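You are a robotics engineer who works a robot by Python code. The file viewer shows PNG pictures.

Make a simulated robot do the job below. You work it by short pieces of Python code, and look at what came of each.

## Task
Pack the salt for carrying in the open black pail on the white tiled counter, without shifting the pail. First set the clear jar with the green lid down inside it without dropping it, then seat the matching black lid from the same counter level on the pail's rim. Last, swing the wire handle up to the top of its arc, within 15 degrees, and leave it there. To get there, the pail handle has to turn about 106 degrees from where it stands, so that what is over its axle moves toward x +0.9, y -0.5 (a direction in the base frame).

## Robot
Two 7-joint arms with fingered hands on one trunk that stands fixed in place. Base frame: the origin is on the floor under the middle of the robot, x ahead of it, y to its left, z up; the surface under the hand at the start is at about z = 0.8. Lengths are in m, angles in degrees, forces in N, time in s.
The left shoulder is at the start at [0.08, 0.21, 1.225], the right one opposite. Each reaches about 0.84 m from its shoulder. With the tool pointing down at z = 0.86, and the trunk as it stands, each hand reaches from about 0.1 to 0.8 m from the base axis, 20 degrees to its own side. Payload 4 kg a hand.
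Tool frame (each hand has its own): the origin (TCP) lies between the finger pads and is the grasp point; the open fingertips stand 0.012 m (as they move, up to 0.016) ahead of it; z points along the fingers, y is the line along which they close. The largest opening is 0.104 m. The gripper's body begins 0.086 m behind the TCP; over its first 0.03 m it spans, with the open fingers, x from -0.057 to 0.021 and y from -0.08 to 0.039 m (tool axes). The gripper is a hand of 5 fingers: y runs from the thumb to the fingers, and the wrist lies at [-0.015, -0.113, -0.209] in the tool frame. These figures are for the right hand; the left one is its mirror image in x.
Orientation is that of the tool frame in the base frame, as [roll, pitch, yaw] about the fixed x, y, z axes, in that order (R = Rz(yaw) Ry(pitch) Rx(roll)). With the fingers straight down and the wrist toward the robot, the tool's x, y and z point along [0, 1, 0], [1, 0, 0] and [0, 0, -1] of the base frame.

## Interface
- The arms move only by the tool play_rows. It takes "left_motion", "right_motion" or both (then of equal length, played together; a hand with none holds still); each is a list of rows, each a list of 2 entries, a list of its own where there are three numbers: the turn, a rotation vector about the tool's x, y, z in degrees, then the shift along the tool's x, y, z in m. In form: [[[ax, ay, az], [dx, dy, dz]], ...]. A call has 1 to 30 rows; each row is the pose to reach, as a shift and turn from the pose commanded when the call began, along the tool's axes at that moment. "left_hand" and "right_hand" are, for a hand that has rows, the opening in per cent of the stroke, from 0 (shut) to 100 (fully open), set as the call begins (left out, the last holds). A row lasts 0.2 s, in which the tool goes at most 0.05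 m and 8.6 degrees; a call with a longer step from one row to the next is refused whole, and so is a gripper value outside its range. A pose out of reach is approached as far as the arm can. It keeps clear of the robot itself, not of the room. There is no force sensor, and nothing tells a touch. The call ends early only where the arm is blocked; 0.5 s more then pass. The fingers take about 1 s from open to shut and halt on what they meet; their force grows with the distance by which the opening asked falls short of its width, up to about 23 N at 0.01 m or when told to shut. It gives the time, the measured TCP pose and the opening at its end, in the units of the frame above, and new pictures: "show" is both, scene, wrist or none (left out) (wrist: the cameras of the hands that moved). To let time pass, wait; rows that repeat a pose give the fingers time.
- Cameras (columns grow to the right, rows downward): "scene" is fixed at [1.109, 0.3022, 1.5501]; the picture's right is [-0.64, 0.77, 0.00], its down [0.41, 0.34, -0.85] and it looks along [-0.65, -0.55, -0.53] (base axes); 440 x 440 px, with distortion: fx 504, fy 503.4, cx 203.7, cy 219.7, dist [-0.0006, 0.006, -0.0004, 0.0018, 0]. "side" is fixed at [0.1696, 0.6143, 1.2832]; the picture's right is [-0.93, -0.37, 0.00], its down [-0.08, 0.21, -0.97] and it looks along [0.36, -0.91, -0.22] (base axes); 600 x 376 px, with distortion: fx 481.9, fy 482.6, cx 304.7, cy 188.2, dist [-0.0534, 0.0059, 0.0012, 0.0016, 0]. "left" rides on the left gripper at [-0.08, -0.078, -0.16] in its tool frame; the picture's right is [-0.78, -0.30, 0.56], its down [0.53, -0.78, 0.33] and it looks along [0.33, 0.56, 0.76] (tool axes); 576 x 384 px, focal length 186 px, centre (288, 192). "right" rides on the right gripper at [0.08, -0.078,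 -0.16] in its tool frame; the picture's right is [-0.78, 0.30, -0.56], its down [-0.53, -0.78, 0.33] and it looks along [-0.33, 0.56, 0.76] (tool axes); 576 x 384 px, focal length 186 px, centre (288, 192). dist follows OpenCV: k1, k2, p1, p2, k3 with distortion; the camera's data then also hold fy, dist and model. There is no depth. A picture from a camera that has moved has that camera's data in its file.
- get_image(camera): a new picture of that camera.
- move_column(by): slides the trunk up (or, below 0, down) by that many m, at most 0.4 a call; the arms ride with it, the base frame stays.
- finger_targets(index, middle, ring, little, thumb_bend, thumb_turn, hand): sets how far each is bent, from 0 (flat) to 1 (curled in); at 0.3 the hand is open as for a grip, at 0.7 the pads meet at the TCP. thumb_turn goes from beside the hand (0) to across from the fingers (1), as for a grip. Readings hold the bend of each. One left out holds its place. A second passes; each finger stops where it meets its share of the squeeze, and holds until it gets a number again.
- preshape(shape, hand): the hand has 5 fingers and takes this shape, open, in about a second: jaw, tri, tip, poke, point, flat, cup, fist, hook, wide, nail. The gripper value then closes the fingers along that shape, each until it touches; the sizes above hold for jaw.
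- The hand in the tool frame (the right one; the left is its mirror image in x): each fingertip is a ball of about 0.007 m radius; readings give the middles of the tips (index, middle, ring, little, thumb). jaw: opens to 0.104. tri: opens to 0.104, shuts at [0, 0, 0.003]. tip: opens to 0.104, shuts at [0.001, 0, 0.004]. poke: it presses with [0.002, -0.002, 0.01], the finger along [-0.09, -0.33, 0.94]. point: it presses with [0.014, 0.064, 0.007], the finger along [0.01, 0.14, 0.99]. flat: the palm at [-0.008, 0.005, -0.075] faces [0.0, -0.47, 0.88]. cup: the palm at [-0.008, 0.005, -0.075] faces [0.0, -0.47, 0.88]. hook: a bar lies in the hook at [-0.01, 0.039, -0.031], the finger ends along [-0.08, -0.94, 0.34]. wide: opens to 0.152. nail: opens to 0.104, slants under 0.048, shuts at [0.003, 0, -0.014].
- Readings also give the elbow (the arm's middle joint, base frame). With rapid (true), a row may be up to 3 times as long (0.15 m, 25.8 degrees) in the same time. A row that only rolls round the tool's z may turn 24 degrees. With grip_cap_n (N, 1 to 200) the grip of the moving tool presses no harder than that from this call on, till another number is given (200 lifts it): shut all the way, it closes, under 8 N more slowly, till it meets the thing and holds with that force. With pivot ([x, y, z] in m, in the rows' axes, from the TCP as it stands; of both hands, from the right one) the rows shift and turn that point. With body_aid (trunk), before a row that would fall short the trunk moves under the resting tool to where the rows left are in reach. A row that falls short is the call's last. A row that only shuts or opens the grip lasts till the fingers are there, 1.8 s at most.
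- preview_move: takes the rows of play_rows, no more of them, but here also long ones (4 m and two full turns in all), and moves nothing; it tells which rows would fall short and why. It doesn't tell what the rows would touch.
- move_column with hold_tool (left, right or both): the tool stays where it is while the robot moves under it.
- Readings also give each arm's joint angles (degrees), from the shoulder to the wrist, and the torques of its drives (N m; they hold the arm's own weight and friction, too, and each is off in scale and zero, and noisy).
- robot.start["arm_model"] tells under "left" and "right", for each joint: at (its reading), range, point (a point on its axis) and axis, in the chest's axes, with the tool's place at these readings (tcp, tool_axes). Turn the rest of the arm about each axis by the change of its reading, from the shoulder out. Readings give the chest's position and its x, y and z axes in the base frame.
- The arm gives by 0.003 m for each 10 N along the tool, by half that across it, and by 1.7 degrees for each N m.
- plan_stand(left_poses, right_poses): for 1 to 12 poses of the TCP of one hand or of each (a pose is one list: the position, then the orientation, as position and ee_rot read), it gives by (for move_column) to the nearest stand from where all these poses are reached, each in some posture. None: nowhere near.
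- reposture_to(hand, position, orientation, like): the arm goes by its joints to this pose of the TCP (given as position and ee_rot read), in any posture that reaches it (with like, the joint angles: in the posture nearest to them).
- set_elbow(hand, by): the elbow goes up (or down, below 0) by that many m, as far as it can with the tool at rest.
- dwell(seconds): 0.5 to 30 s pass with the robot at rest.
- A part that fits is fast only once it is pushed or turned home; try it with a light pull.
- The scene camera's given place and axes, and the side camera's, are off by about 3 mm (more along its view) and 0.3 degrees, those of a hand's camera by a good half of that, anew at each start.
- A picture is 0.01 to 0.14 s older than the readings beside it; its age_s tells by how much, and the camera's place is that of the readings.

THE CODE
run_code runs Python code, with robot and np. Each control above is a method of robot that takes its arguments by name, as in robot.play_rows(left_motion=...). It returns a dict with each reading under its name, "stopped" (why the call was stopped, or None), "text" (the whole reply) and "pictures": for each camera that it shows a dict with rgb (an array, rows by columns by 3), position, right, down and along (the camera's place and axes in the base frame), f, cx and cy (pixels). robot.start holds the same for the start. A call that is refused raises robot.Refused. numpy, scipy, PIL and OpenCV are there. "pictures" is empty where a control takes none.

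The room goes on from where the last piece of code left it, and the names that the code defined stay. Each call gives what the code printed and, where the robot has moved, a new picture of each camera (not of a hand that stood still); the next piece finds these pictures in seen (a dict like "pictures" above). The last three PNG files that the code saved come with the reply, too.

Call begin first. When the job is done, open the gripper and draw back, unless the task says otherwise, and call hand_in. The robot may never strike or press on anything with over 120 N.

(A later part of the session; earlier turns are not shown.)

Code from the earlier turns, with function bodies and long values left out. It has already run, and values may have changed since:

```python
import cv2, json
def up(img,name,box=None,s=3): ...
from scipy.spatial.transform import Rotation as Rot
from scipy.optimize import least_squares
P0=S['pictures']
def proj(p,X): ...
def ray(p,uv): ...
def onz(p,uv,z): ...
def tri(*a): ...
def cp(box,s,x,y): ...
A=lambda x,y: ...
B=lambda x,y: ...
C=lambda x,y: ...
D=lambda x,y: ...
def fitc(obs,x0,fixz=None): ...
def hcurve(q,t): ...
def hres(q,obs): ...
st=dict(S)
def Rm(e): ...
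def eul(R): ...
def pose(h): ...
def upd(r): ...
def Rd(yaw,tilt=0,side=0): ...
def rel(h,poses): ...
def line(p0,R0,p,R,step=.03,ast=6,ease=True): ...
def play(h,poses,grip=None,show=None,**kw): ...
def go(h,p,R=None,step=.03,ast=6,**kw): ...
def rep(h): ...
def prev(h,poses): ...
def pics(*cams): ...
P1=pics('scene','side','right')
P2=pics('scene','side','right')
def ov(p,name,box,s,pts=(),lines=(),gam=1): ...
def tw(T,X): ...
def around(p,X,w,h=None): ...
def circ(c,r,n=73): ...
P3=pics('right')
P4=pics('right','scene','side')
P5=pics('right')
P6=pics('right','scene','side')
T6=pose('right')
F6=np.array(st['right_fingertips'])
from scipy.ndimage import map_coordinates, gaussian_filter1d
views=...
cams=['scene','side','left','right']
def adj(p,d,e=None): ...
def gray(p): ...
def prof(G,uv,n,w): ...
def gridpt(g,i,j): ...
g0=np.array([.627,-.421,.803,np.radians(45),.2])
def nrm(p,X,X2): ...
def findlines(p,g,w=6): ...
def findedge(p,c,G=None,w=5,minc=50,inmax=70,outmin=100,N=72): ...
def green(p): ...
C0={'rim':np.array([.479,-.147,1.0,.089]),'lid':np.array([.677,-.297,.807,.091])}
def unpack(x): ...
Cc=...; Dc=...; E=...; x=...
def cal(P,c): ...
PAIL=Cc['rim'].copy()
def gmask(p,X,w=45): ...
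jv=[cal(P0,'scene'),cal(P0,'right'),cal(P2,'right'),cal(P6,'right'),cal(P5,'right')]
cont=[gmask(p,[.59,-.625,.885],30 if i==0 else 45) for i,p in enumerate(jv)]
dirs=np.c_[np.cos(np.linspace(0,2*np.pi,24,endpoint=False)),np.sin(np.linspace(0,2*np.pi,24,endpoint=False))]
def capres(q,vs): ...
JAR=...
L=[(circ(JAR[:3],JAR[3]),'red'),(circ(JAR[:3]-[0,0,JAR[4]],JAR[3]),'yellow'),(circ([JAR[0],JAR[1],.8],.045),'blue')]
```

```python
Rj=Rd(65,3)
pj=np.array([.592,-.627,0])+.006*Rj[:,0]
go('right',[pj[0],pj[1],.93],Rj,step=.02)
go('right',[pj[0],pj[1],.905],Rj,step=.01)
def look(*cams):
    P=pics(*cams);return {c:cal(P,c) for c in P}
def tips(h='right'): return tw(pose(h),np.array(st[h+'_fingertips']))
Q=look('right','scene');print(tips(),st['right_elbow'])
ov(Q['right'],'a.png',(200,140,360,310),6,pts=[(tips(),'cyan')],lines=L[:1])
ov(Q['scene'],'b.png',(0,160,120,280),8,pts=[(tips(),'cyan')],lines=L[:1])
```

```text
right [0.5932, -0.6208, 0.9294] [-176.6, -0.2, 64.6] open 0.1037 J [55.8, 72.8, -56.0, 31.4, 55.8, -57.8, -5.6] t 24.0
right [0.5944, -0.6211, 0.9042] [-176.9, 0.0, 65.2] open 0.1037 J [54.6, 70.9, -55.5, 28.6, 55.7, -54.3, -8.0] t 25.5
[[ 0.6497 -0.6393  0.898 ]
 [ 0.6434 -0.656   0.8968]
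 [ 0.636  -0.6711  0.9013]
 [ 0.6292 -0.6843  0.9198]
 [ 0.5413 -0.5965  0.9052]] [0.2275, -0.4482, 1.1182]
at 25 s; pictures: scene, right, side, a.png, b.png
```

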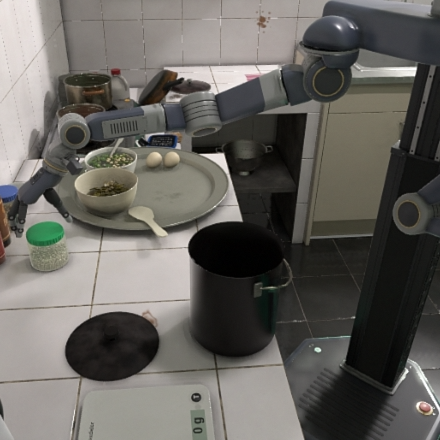

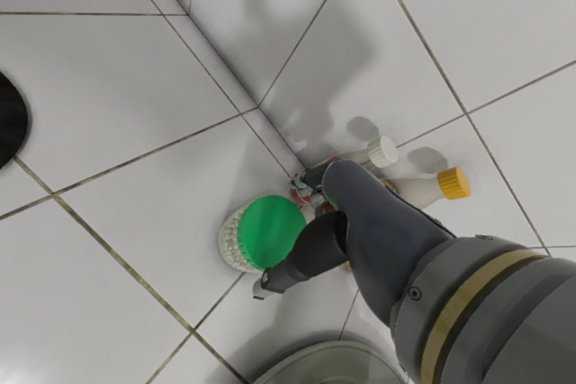

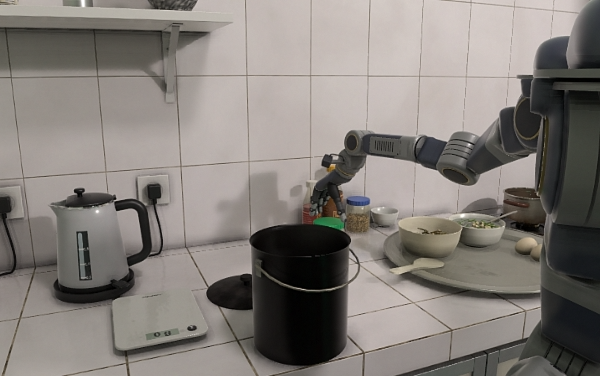

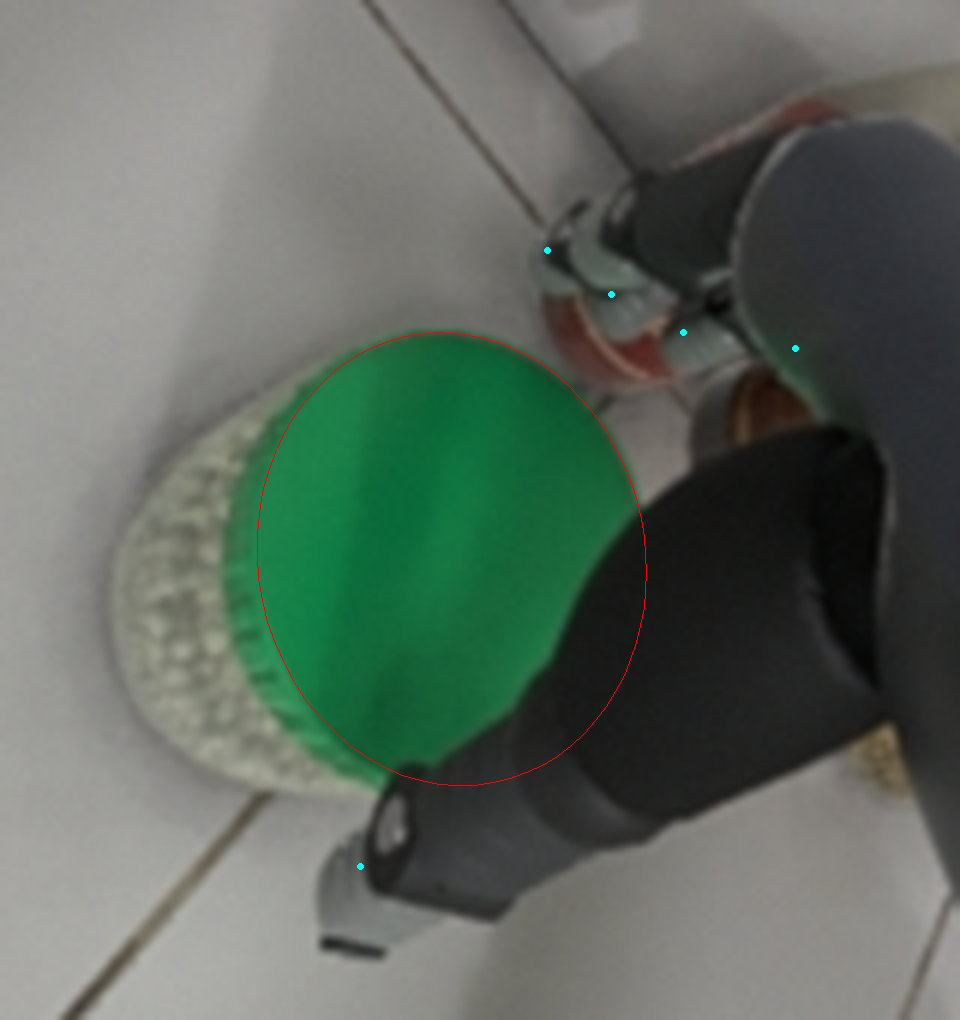

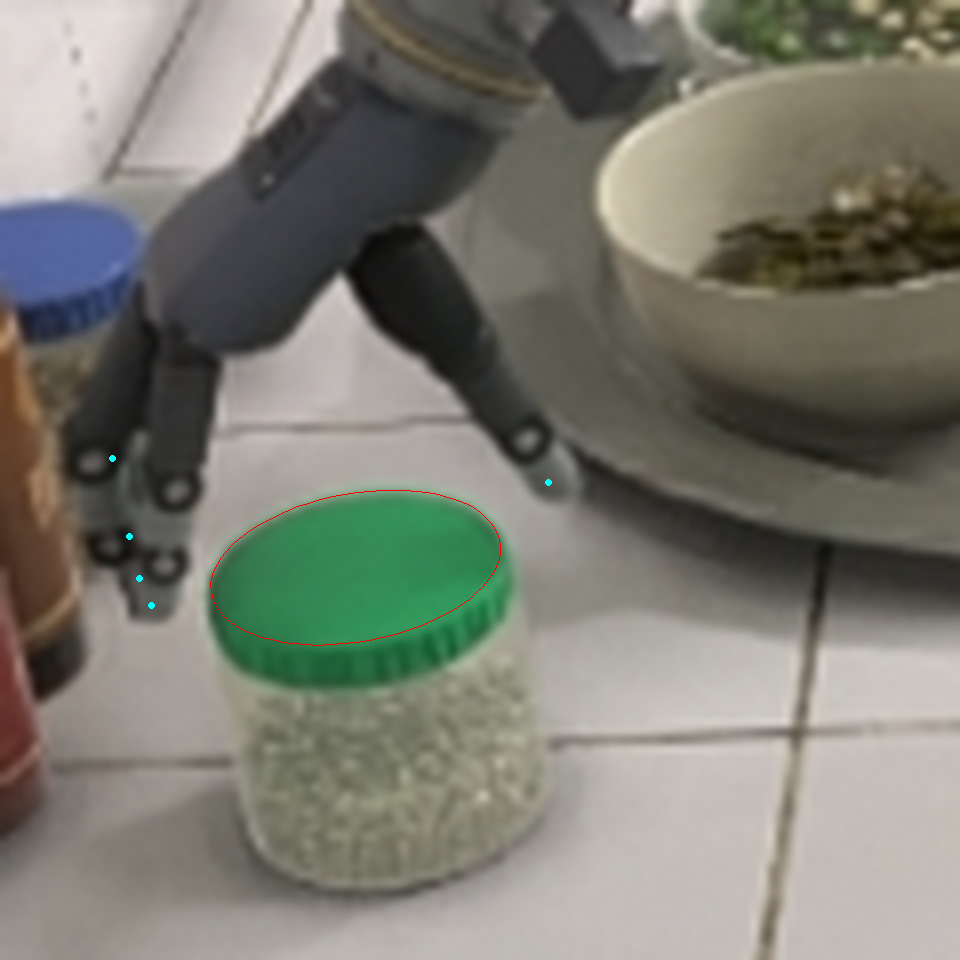

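```python
go('right',[pj[0],pj[1],.879],Rj,step=.01)
def hold(h,n=3,grip=None,**kw):
    a={h+'_motion':[[[0,0,0],[0,0,0]]]*n}
    if grip is not None: a[h+'_hand']=grip
    r=upd(robot.play_rows(**a,**kw));rep(h);return r
tq0=np.array(st['right_joint torques'])
hold('right',7,0)
print(st['right_bend'],np.array(st['right_fingertips']),tips(),tq0,st['right_joint torques'])
Q=look('right','scene')
ov(Q['right'],'a.png',(200,140,360,310),6,pts=[(tips(),'cyan')],lines=L[:1])
ov(Q['scene'],'b.png',(0,160,120,280),8,pts=[(tips(),'cyan')],lines=L[:1])
```

```text
right [0.5951, -0.6228, 0.8784] [-176.9, 0.0, 65.2] open 0.1037 J [53.9, 70.1, -57.7, 25.5, 58.4, -50.9, -9.7] t 26.9
right [0.5951, -0.6229, 0.8788] [-177.1, -0.1, 65.1] open 0.0797 J [54.0, 70.0, -57.7, 25.8, 58.3, -50.8, -9.5] t 29.1
[0.39, 0.38, 0.43, 0.46, 0.42, 0.99] [[ 0.006   0.0467  0.0044]
 [-0.0111  0.0491  0.0047]
 [-0.0284  0.0417 -0.0001]
 [-0.0417  0.0402 -0.0118]
 [ 0.0009 -0.0455  0.003 ]] [[ 0.6397 -0.637   0.8721]
 [ 0.6347 -0.6535  0.8716]
 [ 0.6209 -0.6662  0.8767]
 [ 0.6145 -0.6779  0.8885]
 [ 0.5541 -0.6029  0.8781]] [ 0.   17.02  0.63  4.58 -0.1   0.59 -0.07] [-0.79, 16.61, 1.37, 4.56, -0.02, 0.61, -0.08]
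at 29 s; pictures: scene, right, side, a.png, b.png
```

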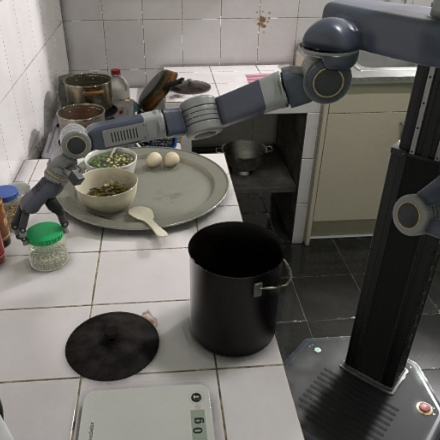

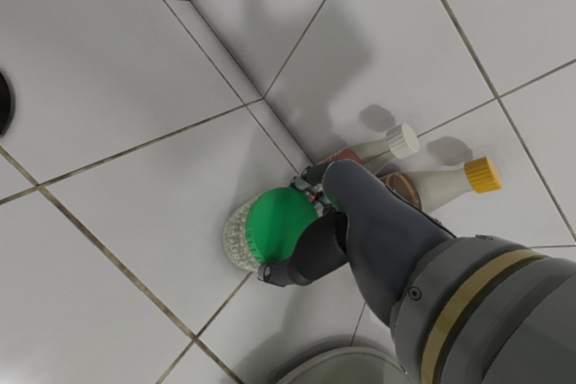

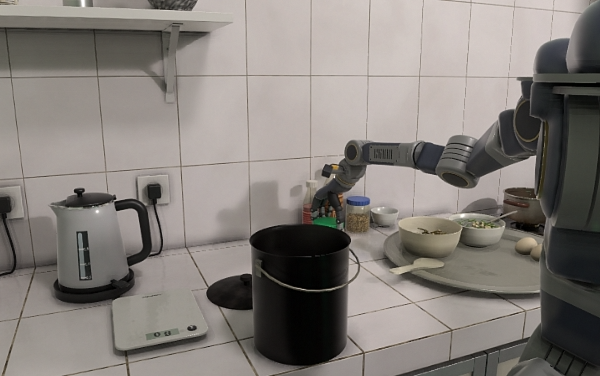

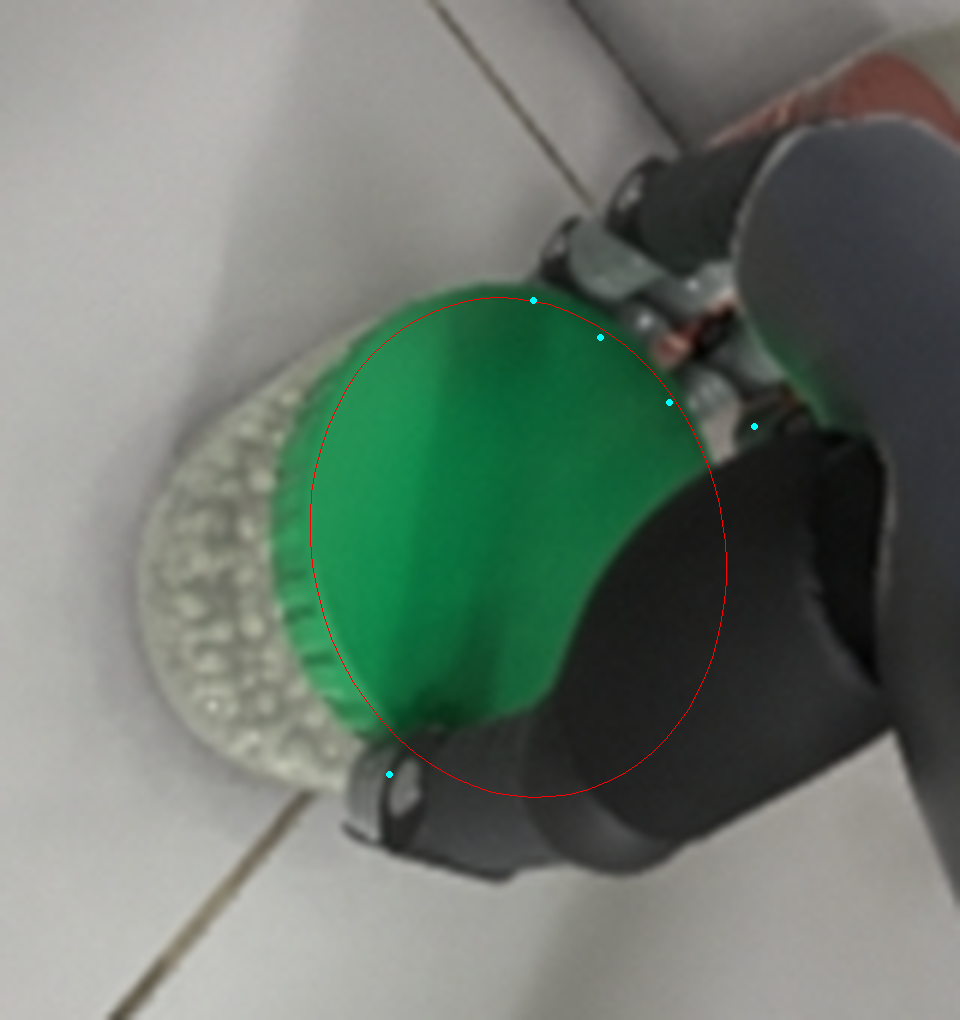

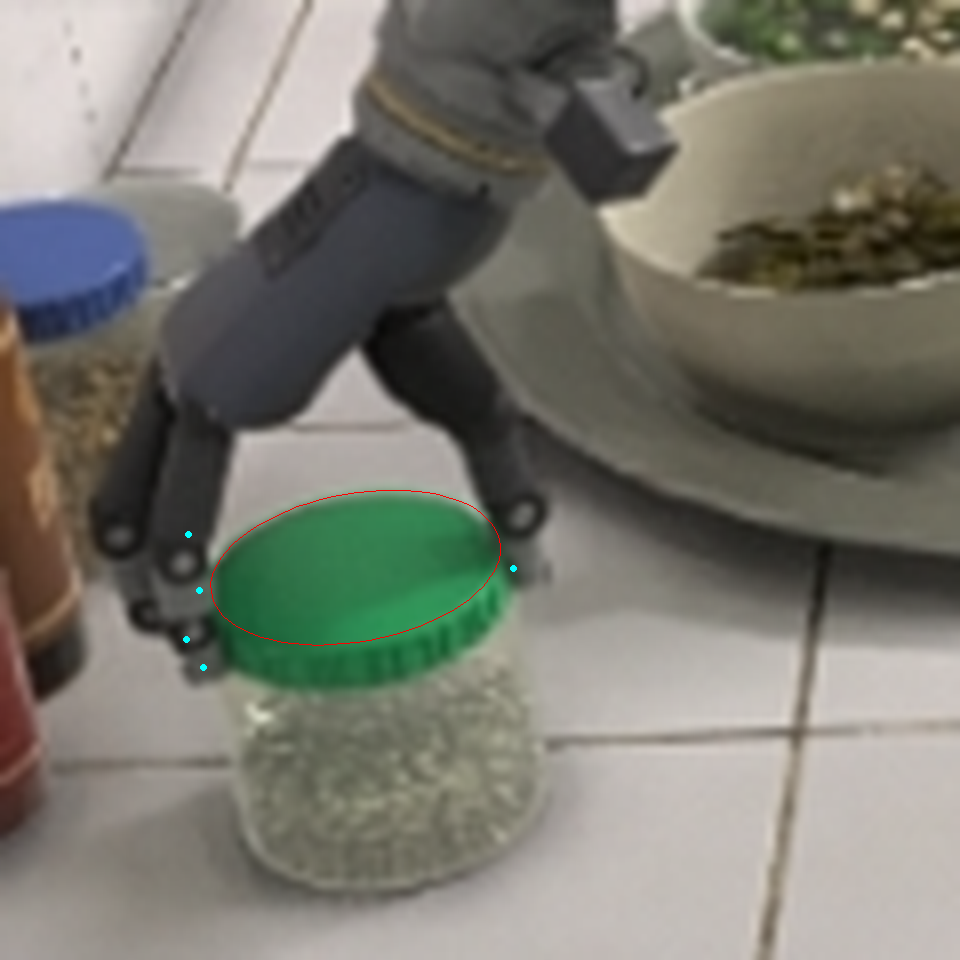

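```python
Tg=pose('right');Qg=Q
go('right',Tg[0]+[0,0,.02],step=.006)
hold('right',4)
print(st['right_bend'],st['right_joint torques'])
Q=look('right','scene')
def carried(T0,X,h='right'):
    return tw(pose(h),(np.atleast_2d(X)-T0[0])@T0[1])
LL=[(carried(Tg,a),c) for a,c in L]
ov(Q['right'],'a.png',(200,140,360,310),6,pts=[(tips(),'cyan')],lines=LL)
ov(Q['scene'],'b.png',(0,160,120,280),8,pts=[(tips(),'cyan')],lines=LL)
```

```text
right [0.5936, -0.6227, 0.8995] [-177.1, 0.0, 65.1] open 0.0777 J [55.0, 71.2, -57.6, 28.6, 57.5, -53.7, -7.8] t 30.7
right [0.5934, -0.6227, 0.8991] [-177.0, 0.0, 65.1] open 0.0782 J [55.0, 71.1, -57.6, 28.5, 57.5, -53.7, -7.8] t 31.5
[0.39, 0.38, 0.43, 0.45, 0.43, 0.99] [-0.43, 18.23, 1.97, 4.91, 0.05, 0.9, -0.1]
at 32 s; pictures: scene, right, side, a.png, b.png
```

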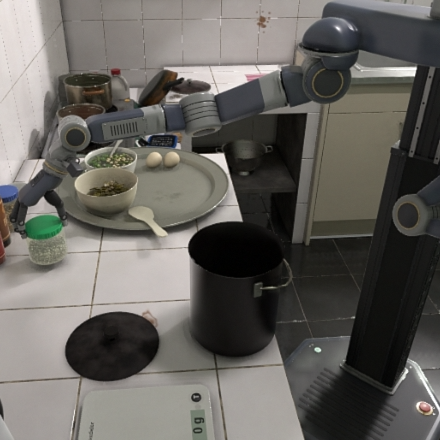

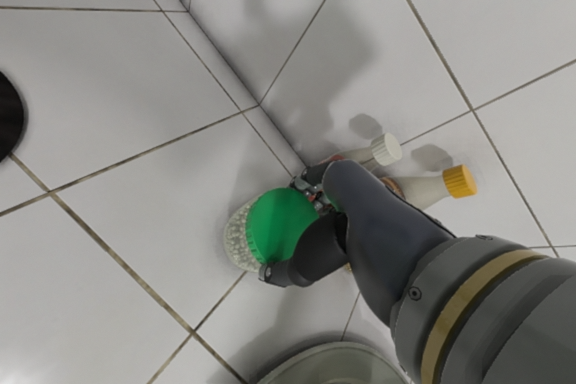

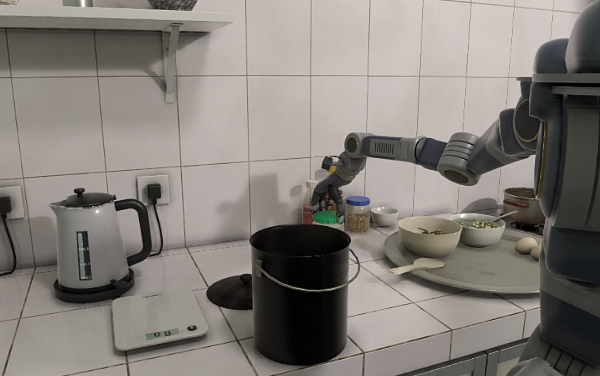

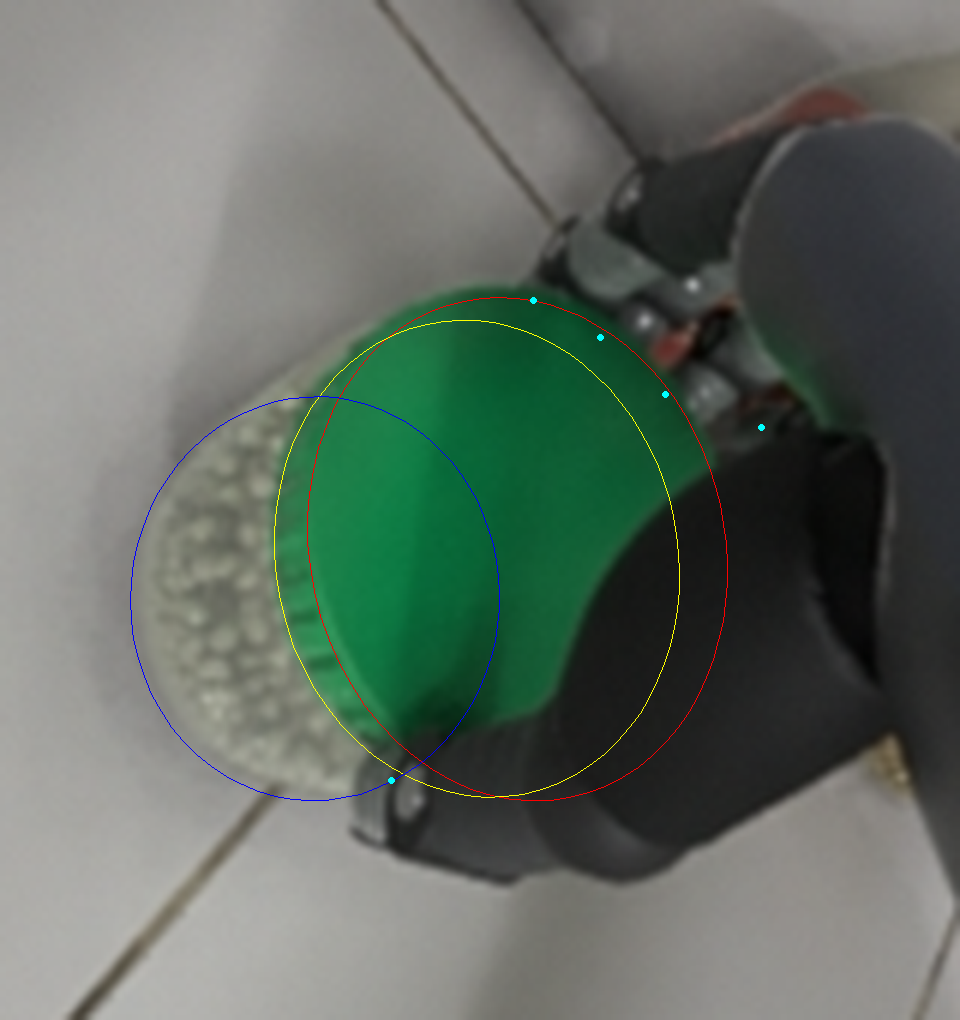

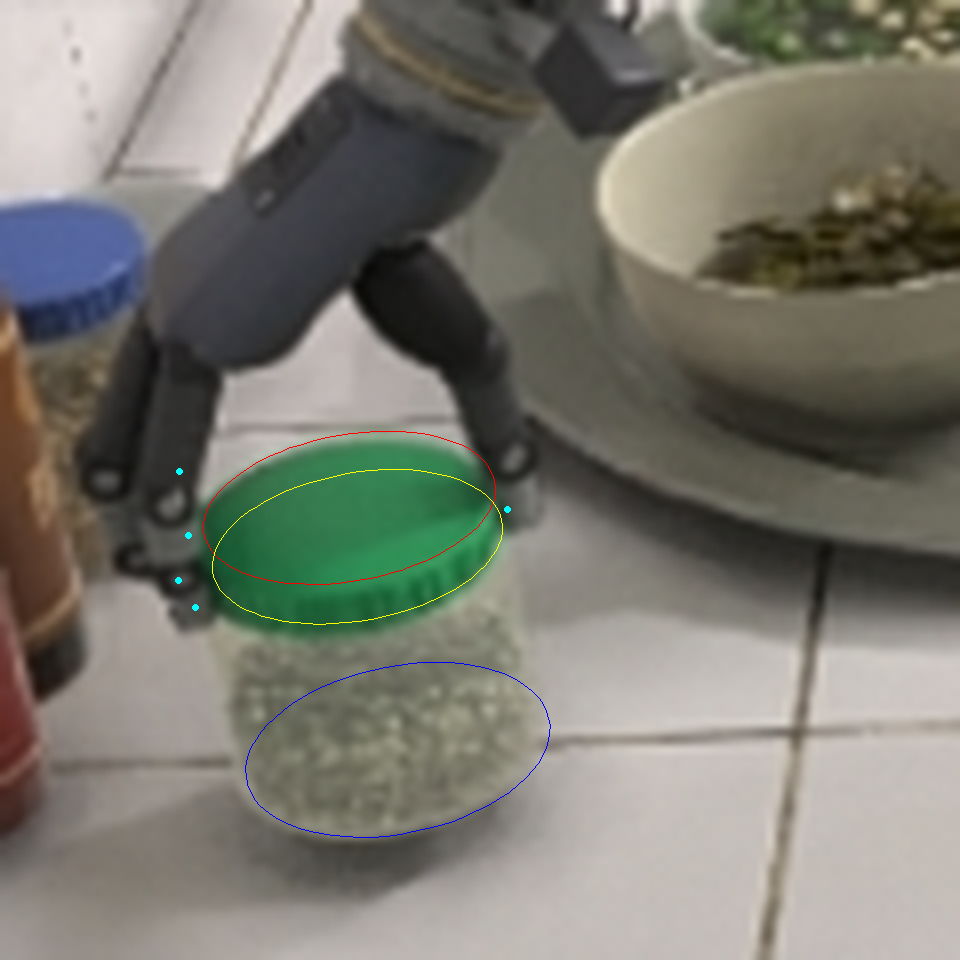

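```python
Rp=Rd(100,3)
def hz(v): v=np.array([v[0],v[1],0.]);return v/np.linalg.norm(v)
pp=np.array([PAIL[0],PAIL[1],0])+.014*hz(Rp[:,0])+.005*hz(Rp[:,1]);print(pp)
prev('right',[([.57,-.59,.97],Rj),([.53,-.42,1.115],Rd(80,3)),([pp[0],pp[1],1.115],Rp),([pp[0],pp[1],.88],Rp)])
go('right',[.57,-.59,.97],Rj,step=.015)
go('right',[.53,-.42,1.115],Rd(80,3),step=.02)
print(st['right_bend'])
go('right',[pp[0],pp[1],1.115],Rp,step=.02)
print(st['right_bend'],st['right_joint torques'],st['right_elbow'])
Q=look('right','scene','side')
LL=[(carried(Tg,a),c) for a,c in L]+[(circ(PAIL[:3],PAIL[3]),'cyan')]
ov(Q['right'],'a.png',(120,140,360,360),4,pts=[(tips(),'cyan')],lines=LL)
ov(Q['side'],'b.png',(220,60,400,280),5,pts=[(tips(),'cyan')],lines=LL)
```

```text
[ 0.4835 -0.1313  0.    ]
every row is in reach
right fingertips at the last pose, as now bent (base frame): [[0.53, -0.117, 0.871], [0.534, -0.134, 0.871], [0.531, -0.151, 0.876], [0.533, -0.165, 0.888], [0.44, -0.14, 0.877]]
right [0.5706, -0.5898, 0.9704] [-177.1, -0.1, 65.0] open 0.0783 J [64.0, 71.7, -59.7, 51.6, 53.7, -66.2, 4.7] t 33.4
right [0.5299, -0.4192, 1.1145] [-177.1, 0.2, 79.9] open 0.0782 J [66.2, 80.2, -55.7, 85.6, 63.0, -90.5, 18.4] t 36.7
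[0.39, 0.38, 0.44, 0.44, 0.43, 0.99]
right [0.4816, -0.1303, 1.1143] [-177.1, 0.0, 100.1] open 0.0771 J [39.1, 82.9, -60.6, 107.7, 63.5, -98.6, 47.4] t 40.7
[0.4, 0.39, 0.44, 0.44, 0.43, 0.99] [-0.16, 10.49, 4.19, 0.85, -0.95, 0.65, -0.07] [0.2971, -0.4117, 1.1805]
at 41 s; pictures: scene, right, side, a.png, b.png
```

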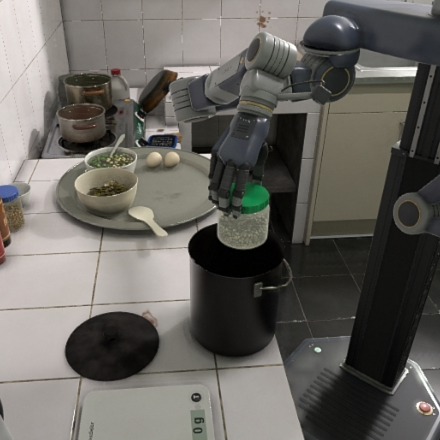

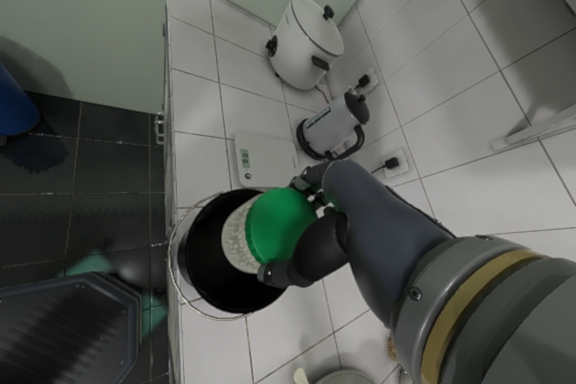

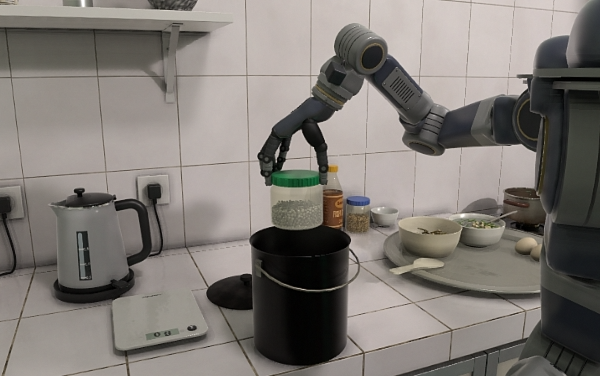

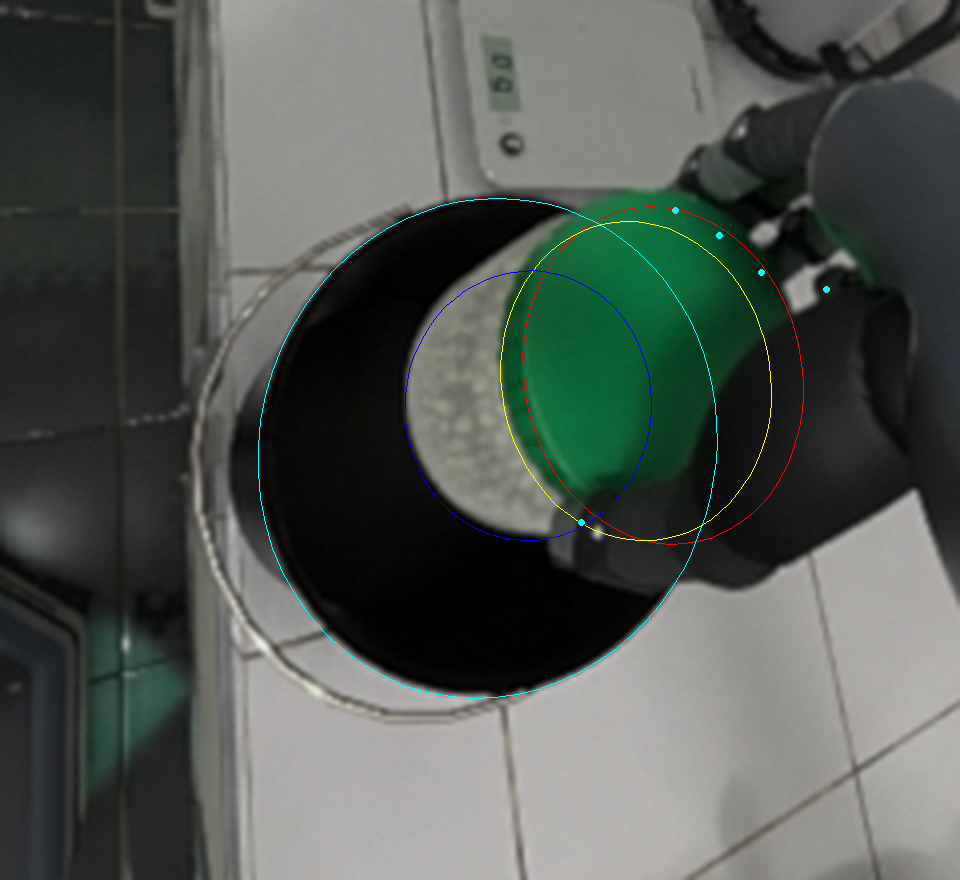

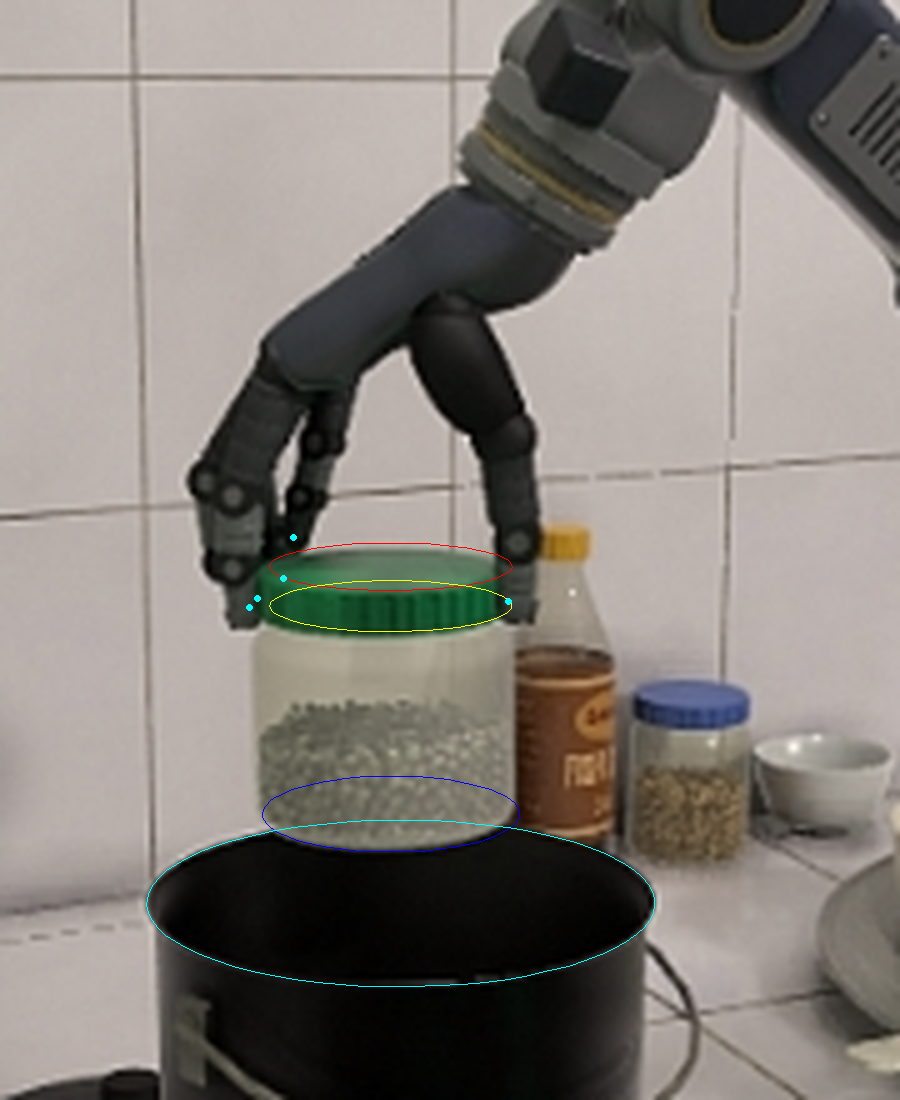

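```python
go('right',[pp[0]-.001,pp[1],1.0],Rp,step=.015)
go('right',[pp[0]-.001,pp[1],.91],Rp,step=.012)
print(st['right_bend'],st['right_joint torques'],st['right_elbow'])
Q=look('right','scene','side')
LL=[(carried(Tg,a),c) for a,c in L]+[(circ(PAIL[:3],PAIL[3]),'cyan')]
ov(Q['right'],'a.png',(120,40,460,384),3,pts=[(tips(),'cyan')],lines=LL,gam=.6)
ov(Q['side'],'b.png',(230,140,400,300),6,lines=LL[-1:],gam=.7)
ov(Q['scene'],'c.png',(160,150,320,310),6,lines=LL[-1:],gam=.7)
```

```text
right [0.485, -0.1328, 0.9999] [-177.1, -0.1, 100.1] open 0.0771 J [45.0, 68.9, -76.9, 111.1, 48.2, -86.2, 47.3] t 43.0
right [0.482, -0.1312, 0.9088] [-176.6, 0.0, 100.0] open 0.0771 J [49.2, 58.7, -90.1, 107.8, 35.4, -75.5, 47.2] t 45.6
[0.4, 0.39, 0.44, 0.44, 0.43, 0.99] [-0.3, 8.44, 3.95, 3.93, -0.9, 0.65, -0.09] [0.2319, -0.4148, 1.068]
at 46 s; pictures: scene, right, side, a.png, b.png, c.png
```

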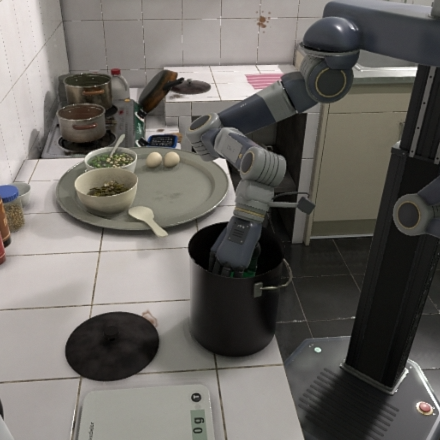

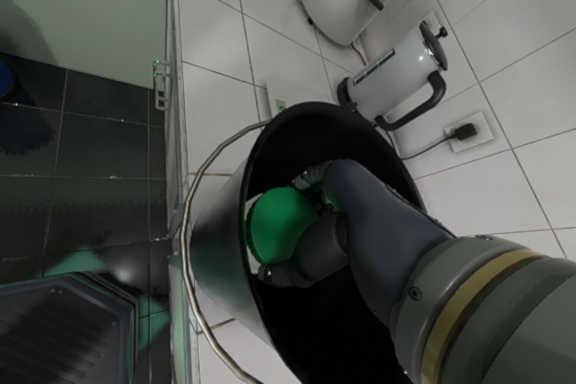

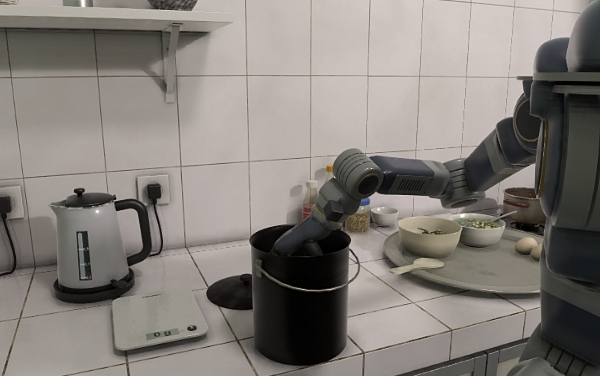

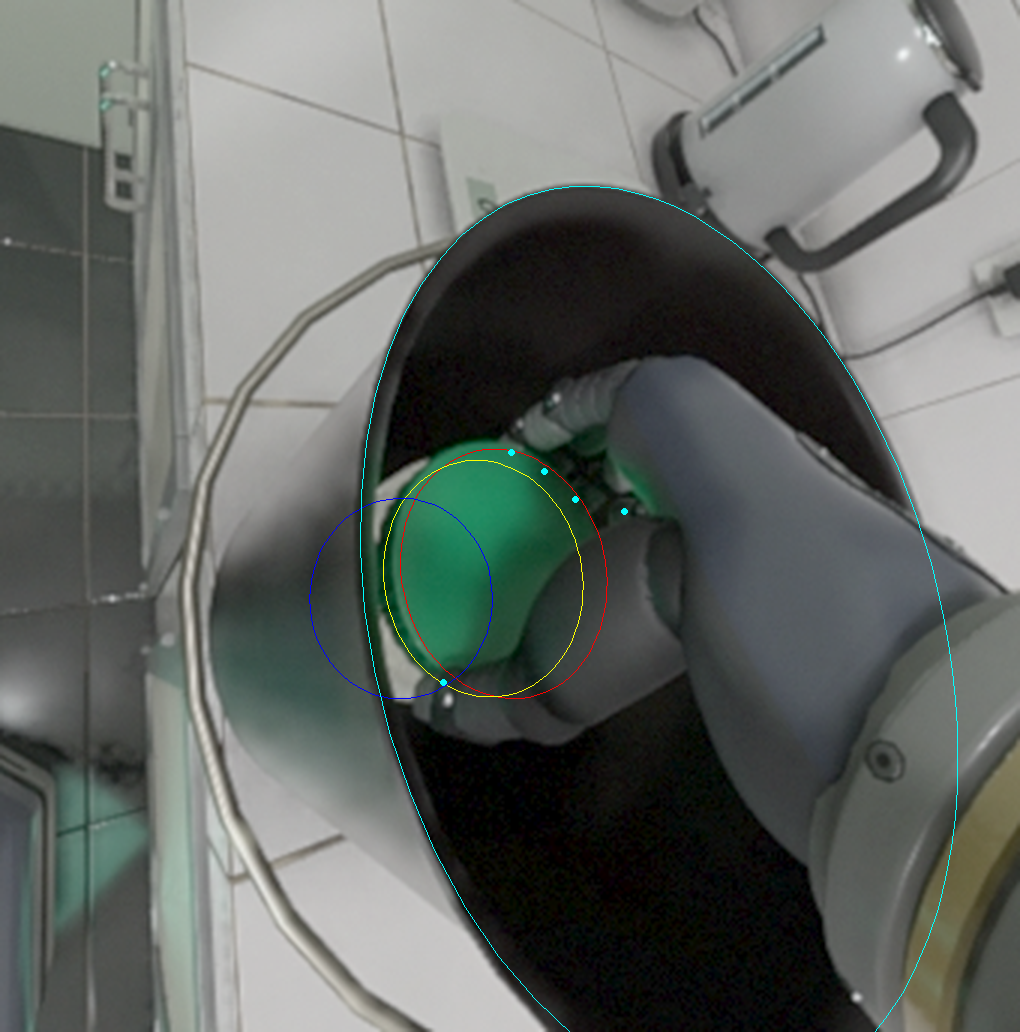

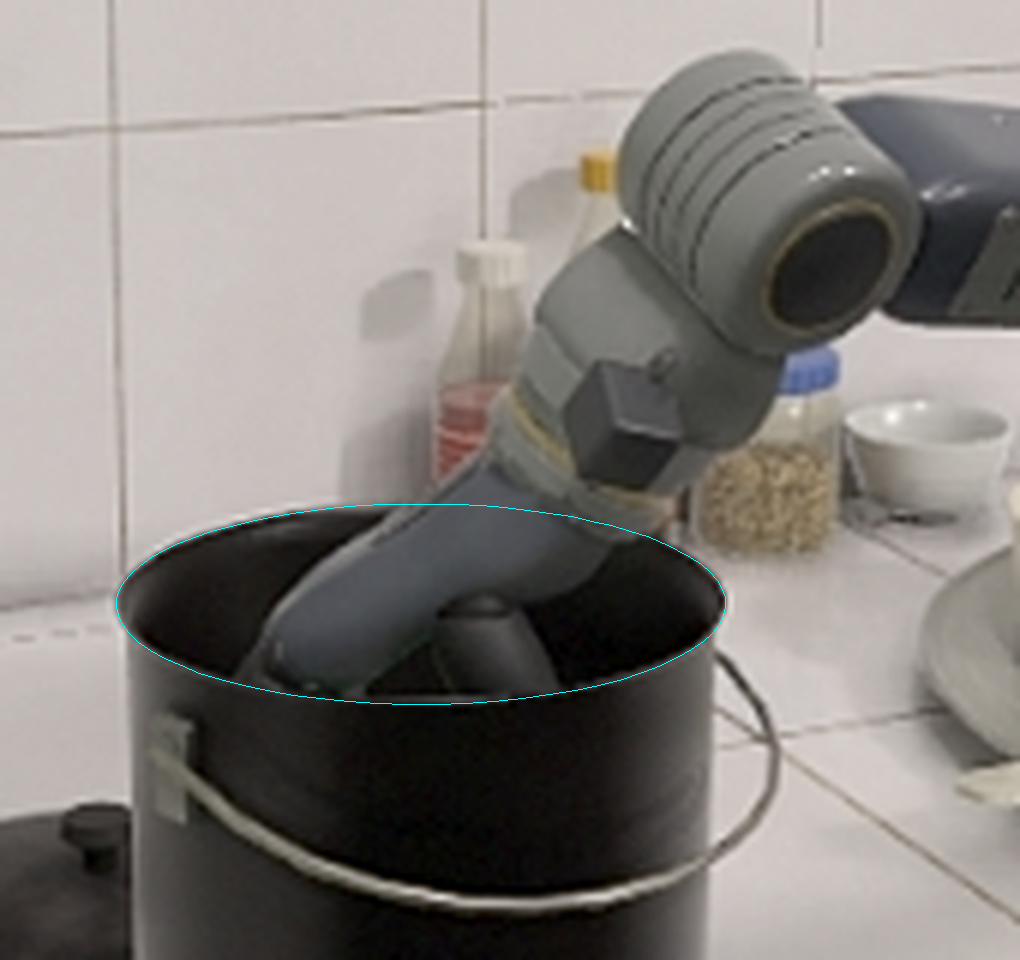

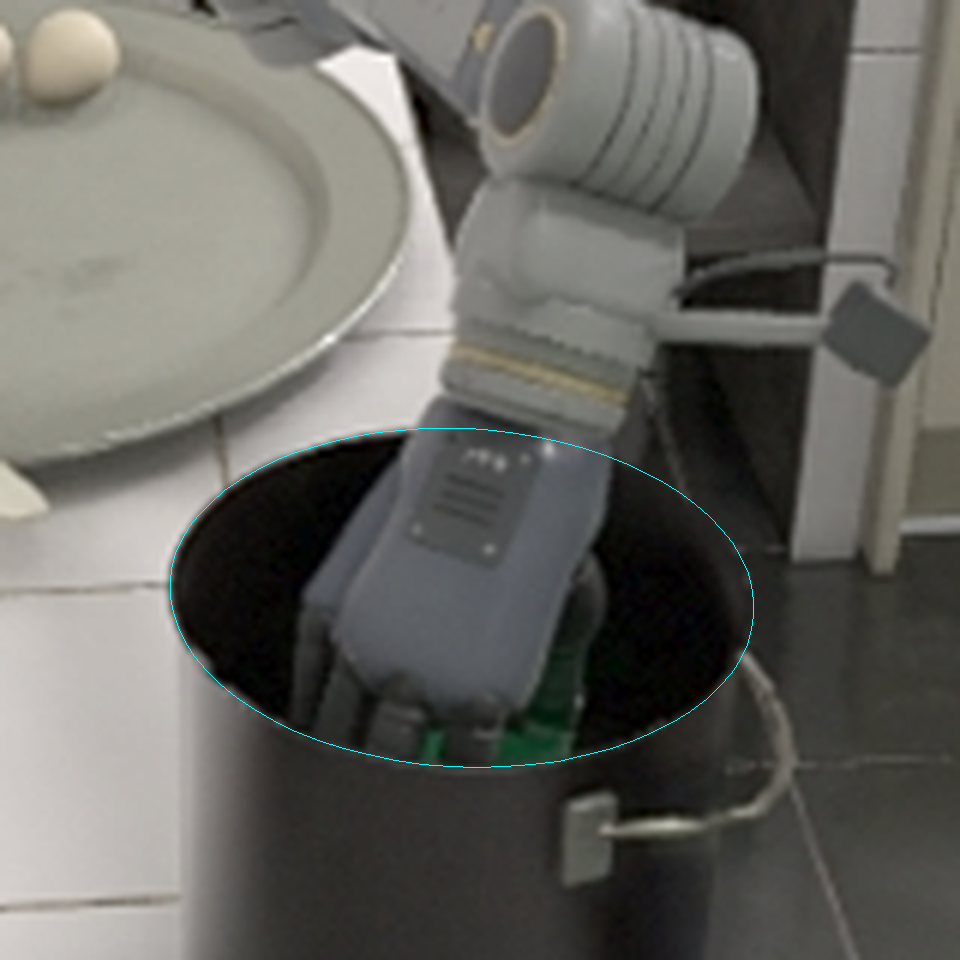

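```python
def nudge(h,d,n=2,**kw):
    p0,R0=pose(h);return play(h,[(p0+np.array(d)*(i+1)/n,R0) for i in range(n)],**kw)
def tq(h='right',n=4):
    a=[]
    for i in range(n):
        r=upd(robot.play_rows(**{h+'_motion':[[[0,0,0],[0,0,0]]]}));a.append(r[h+'_joint torques'])
    return np.mean(a,0)
go('right',[pp[0]-.001,pp[1],.892],Rp,step=.006);print(tq())
for i in range(4):
    nudge('right',[0,0,-.0025]);t=tq();print(st['right_position'],st['right_ee_rot'],st['right_opening'],t)
Q=look('right','scene','side')
LL=[(carried(Tg,a),c) for a,c in L]+[(circ(PAIL[:3],PAIL[3]),'cyan')]
ov(Q['right'],'a.png',(120,40,460,384),3,pts=[(tips(),'cyan')],lines=LL,gam=.6)
ov(Q['side'],'b.png',(230,140,400,300),6,lines=LL[-1:],gam=.7)
```

```text
right [0.4811, -0.1303, 0.8934] [-177.3, 0.2, 100.2] open 0.0771 J [50.3, 56.6, -92.5, 107.0, 32.3, -73.2, 47.3] t 47.2
[-0.465   8.98    4.3     4.255  -0.8875  0.585  -0.105 ]
[0.4804, -0.1304, 0.8903] [-177.3, 0.2, 100.2] 0.0771 [-0.41    8.635   4.2225  4.26   -0.89    0.6    -0.085 ]
[0.482, -0.1313, 0.8885] [-177.3, 0.2, 100.2] 0.0771 [-0.525   8.7125  4.04    4.4375 -0.9275  0.58   -0.135 ]
[0.481, -0.1313, 0.8852] [-177.3, 0.2, 100.2] 0.0771 [-0.575   8.595   4.2875  4.5325 -0.9125  0.5875 -0.1075]
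[0.481, -0.1319, 0.8845] [-177.4, 0.2, 100.1] 0.0771 [-0.0275  7.8675  3.77    4.245  -0.8425  0.4225 -0.1   ]
at 57 s; pictures: scene, right, side, a.png, b.png
```

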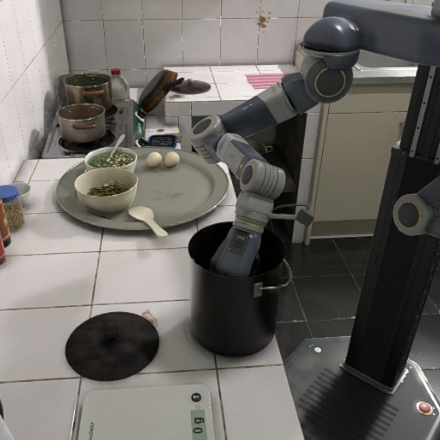

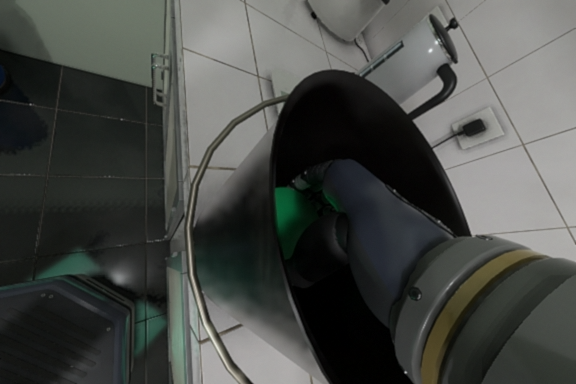

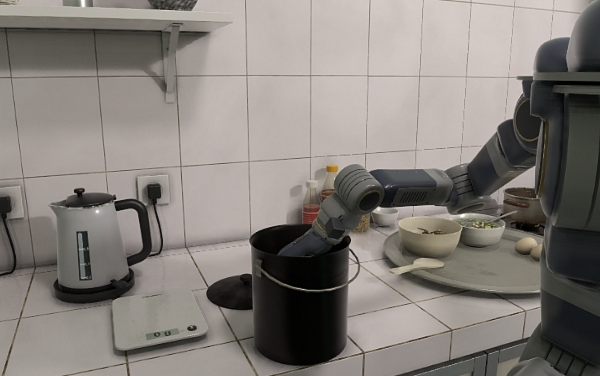

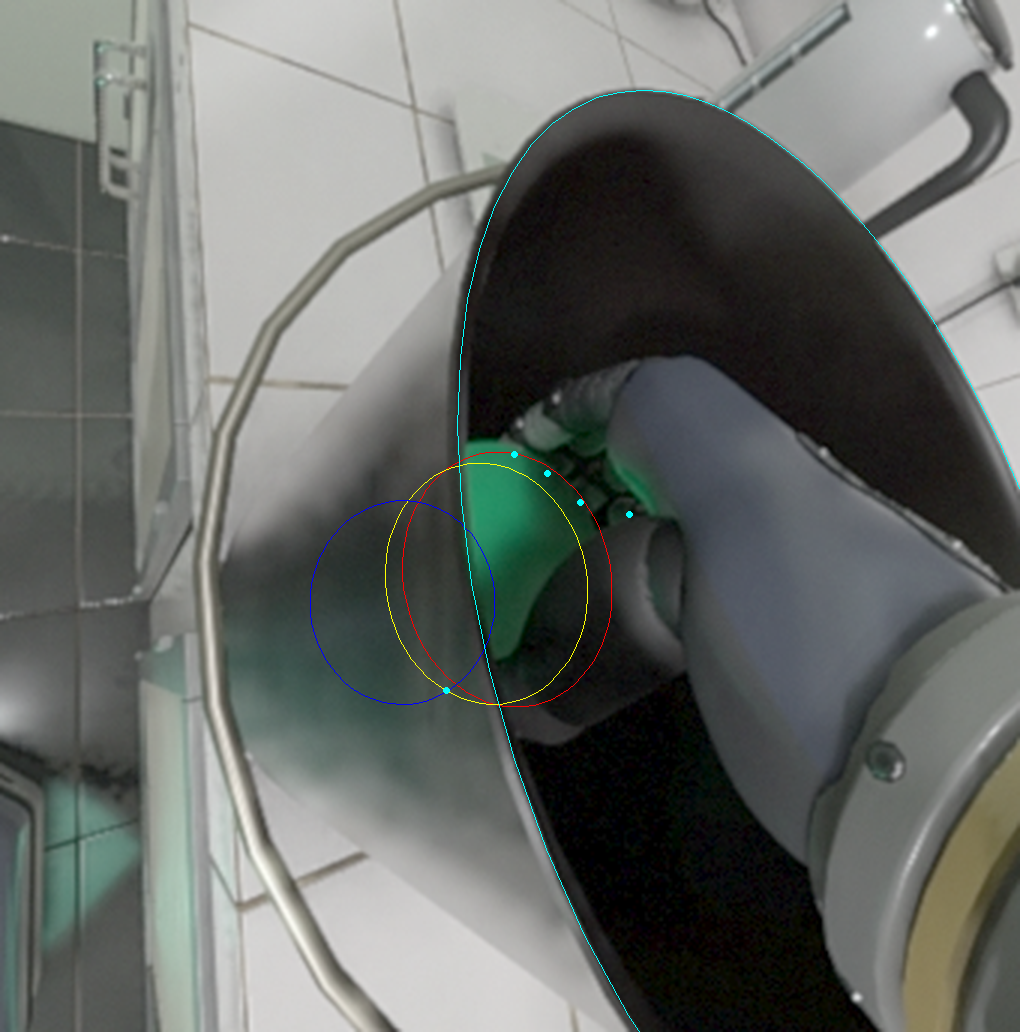

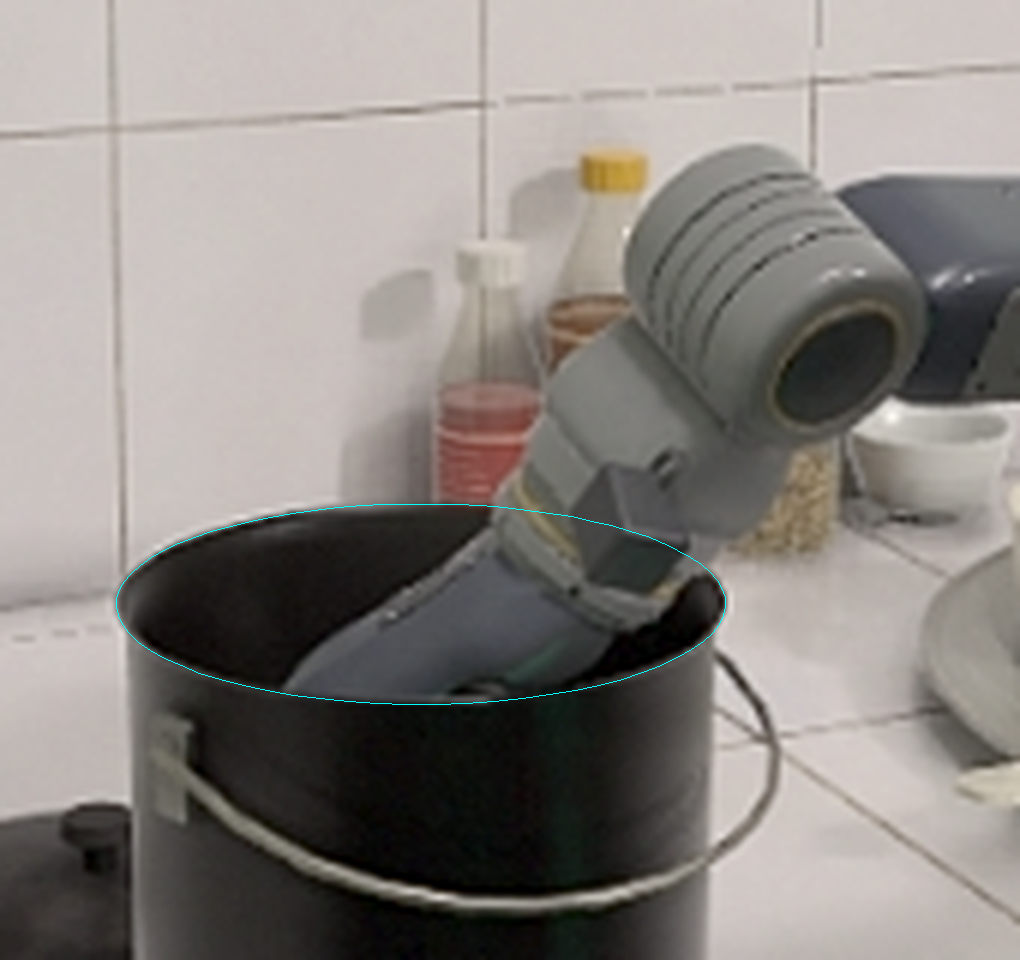

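```python
nudge('right',[0,0,-.0015]);t=tq();print(st['right_position'],st['right_ee_rot'],st['right_opening'],t)
assert t[5]<.45
hold('right',6,92);print(st['right_bend'],np.array(st['right_fingertips']),tq())
Q=look('right','scene','side')
ov(Q['right'],'a.png',(120,40,460,384),3,pts=[(tips(),'cyan')],lines=LL,gam=.6)
```

```text
[0.4811, -0.1317, 0.8832] [-177.4, 0.2, 100.1] 0.077 [-0.1275  7.5425  3.085   3.18   -0.77    0.2125 -0.1525]
right [0.4813, -0.1323, 0.8819] [-177.2, 0.2, 100.1] open 0.095 J [51.0, 55.8, -94.3, 106.0, 31.0, -71.4, 47.5] t 60.7
[0.32, 0.33, 0.33, 0.34, 0.35, 0.98] [[ 0.0057  0.0549  0.0039]
 [-0.0112  0.0551  0.0043]
 [-0.0265  0.0558  0.0004]
 [-0.0413  0.0536 -0.0168]
 [-0.0008 -0.0554  0.0028]] [-0.2075  8.105   3.2375  3.695  -0.72    0.385  -0.1225]
at 62 s; pictures: scene, right, side, a.png
```

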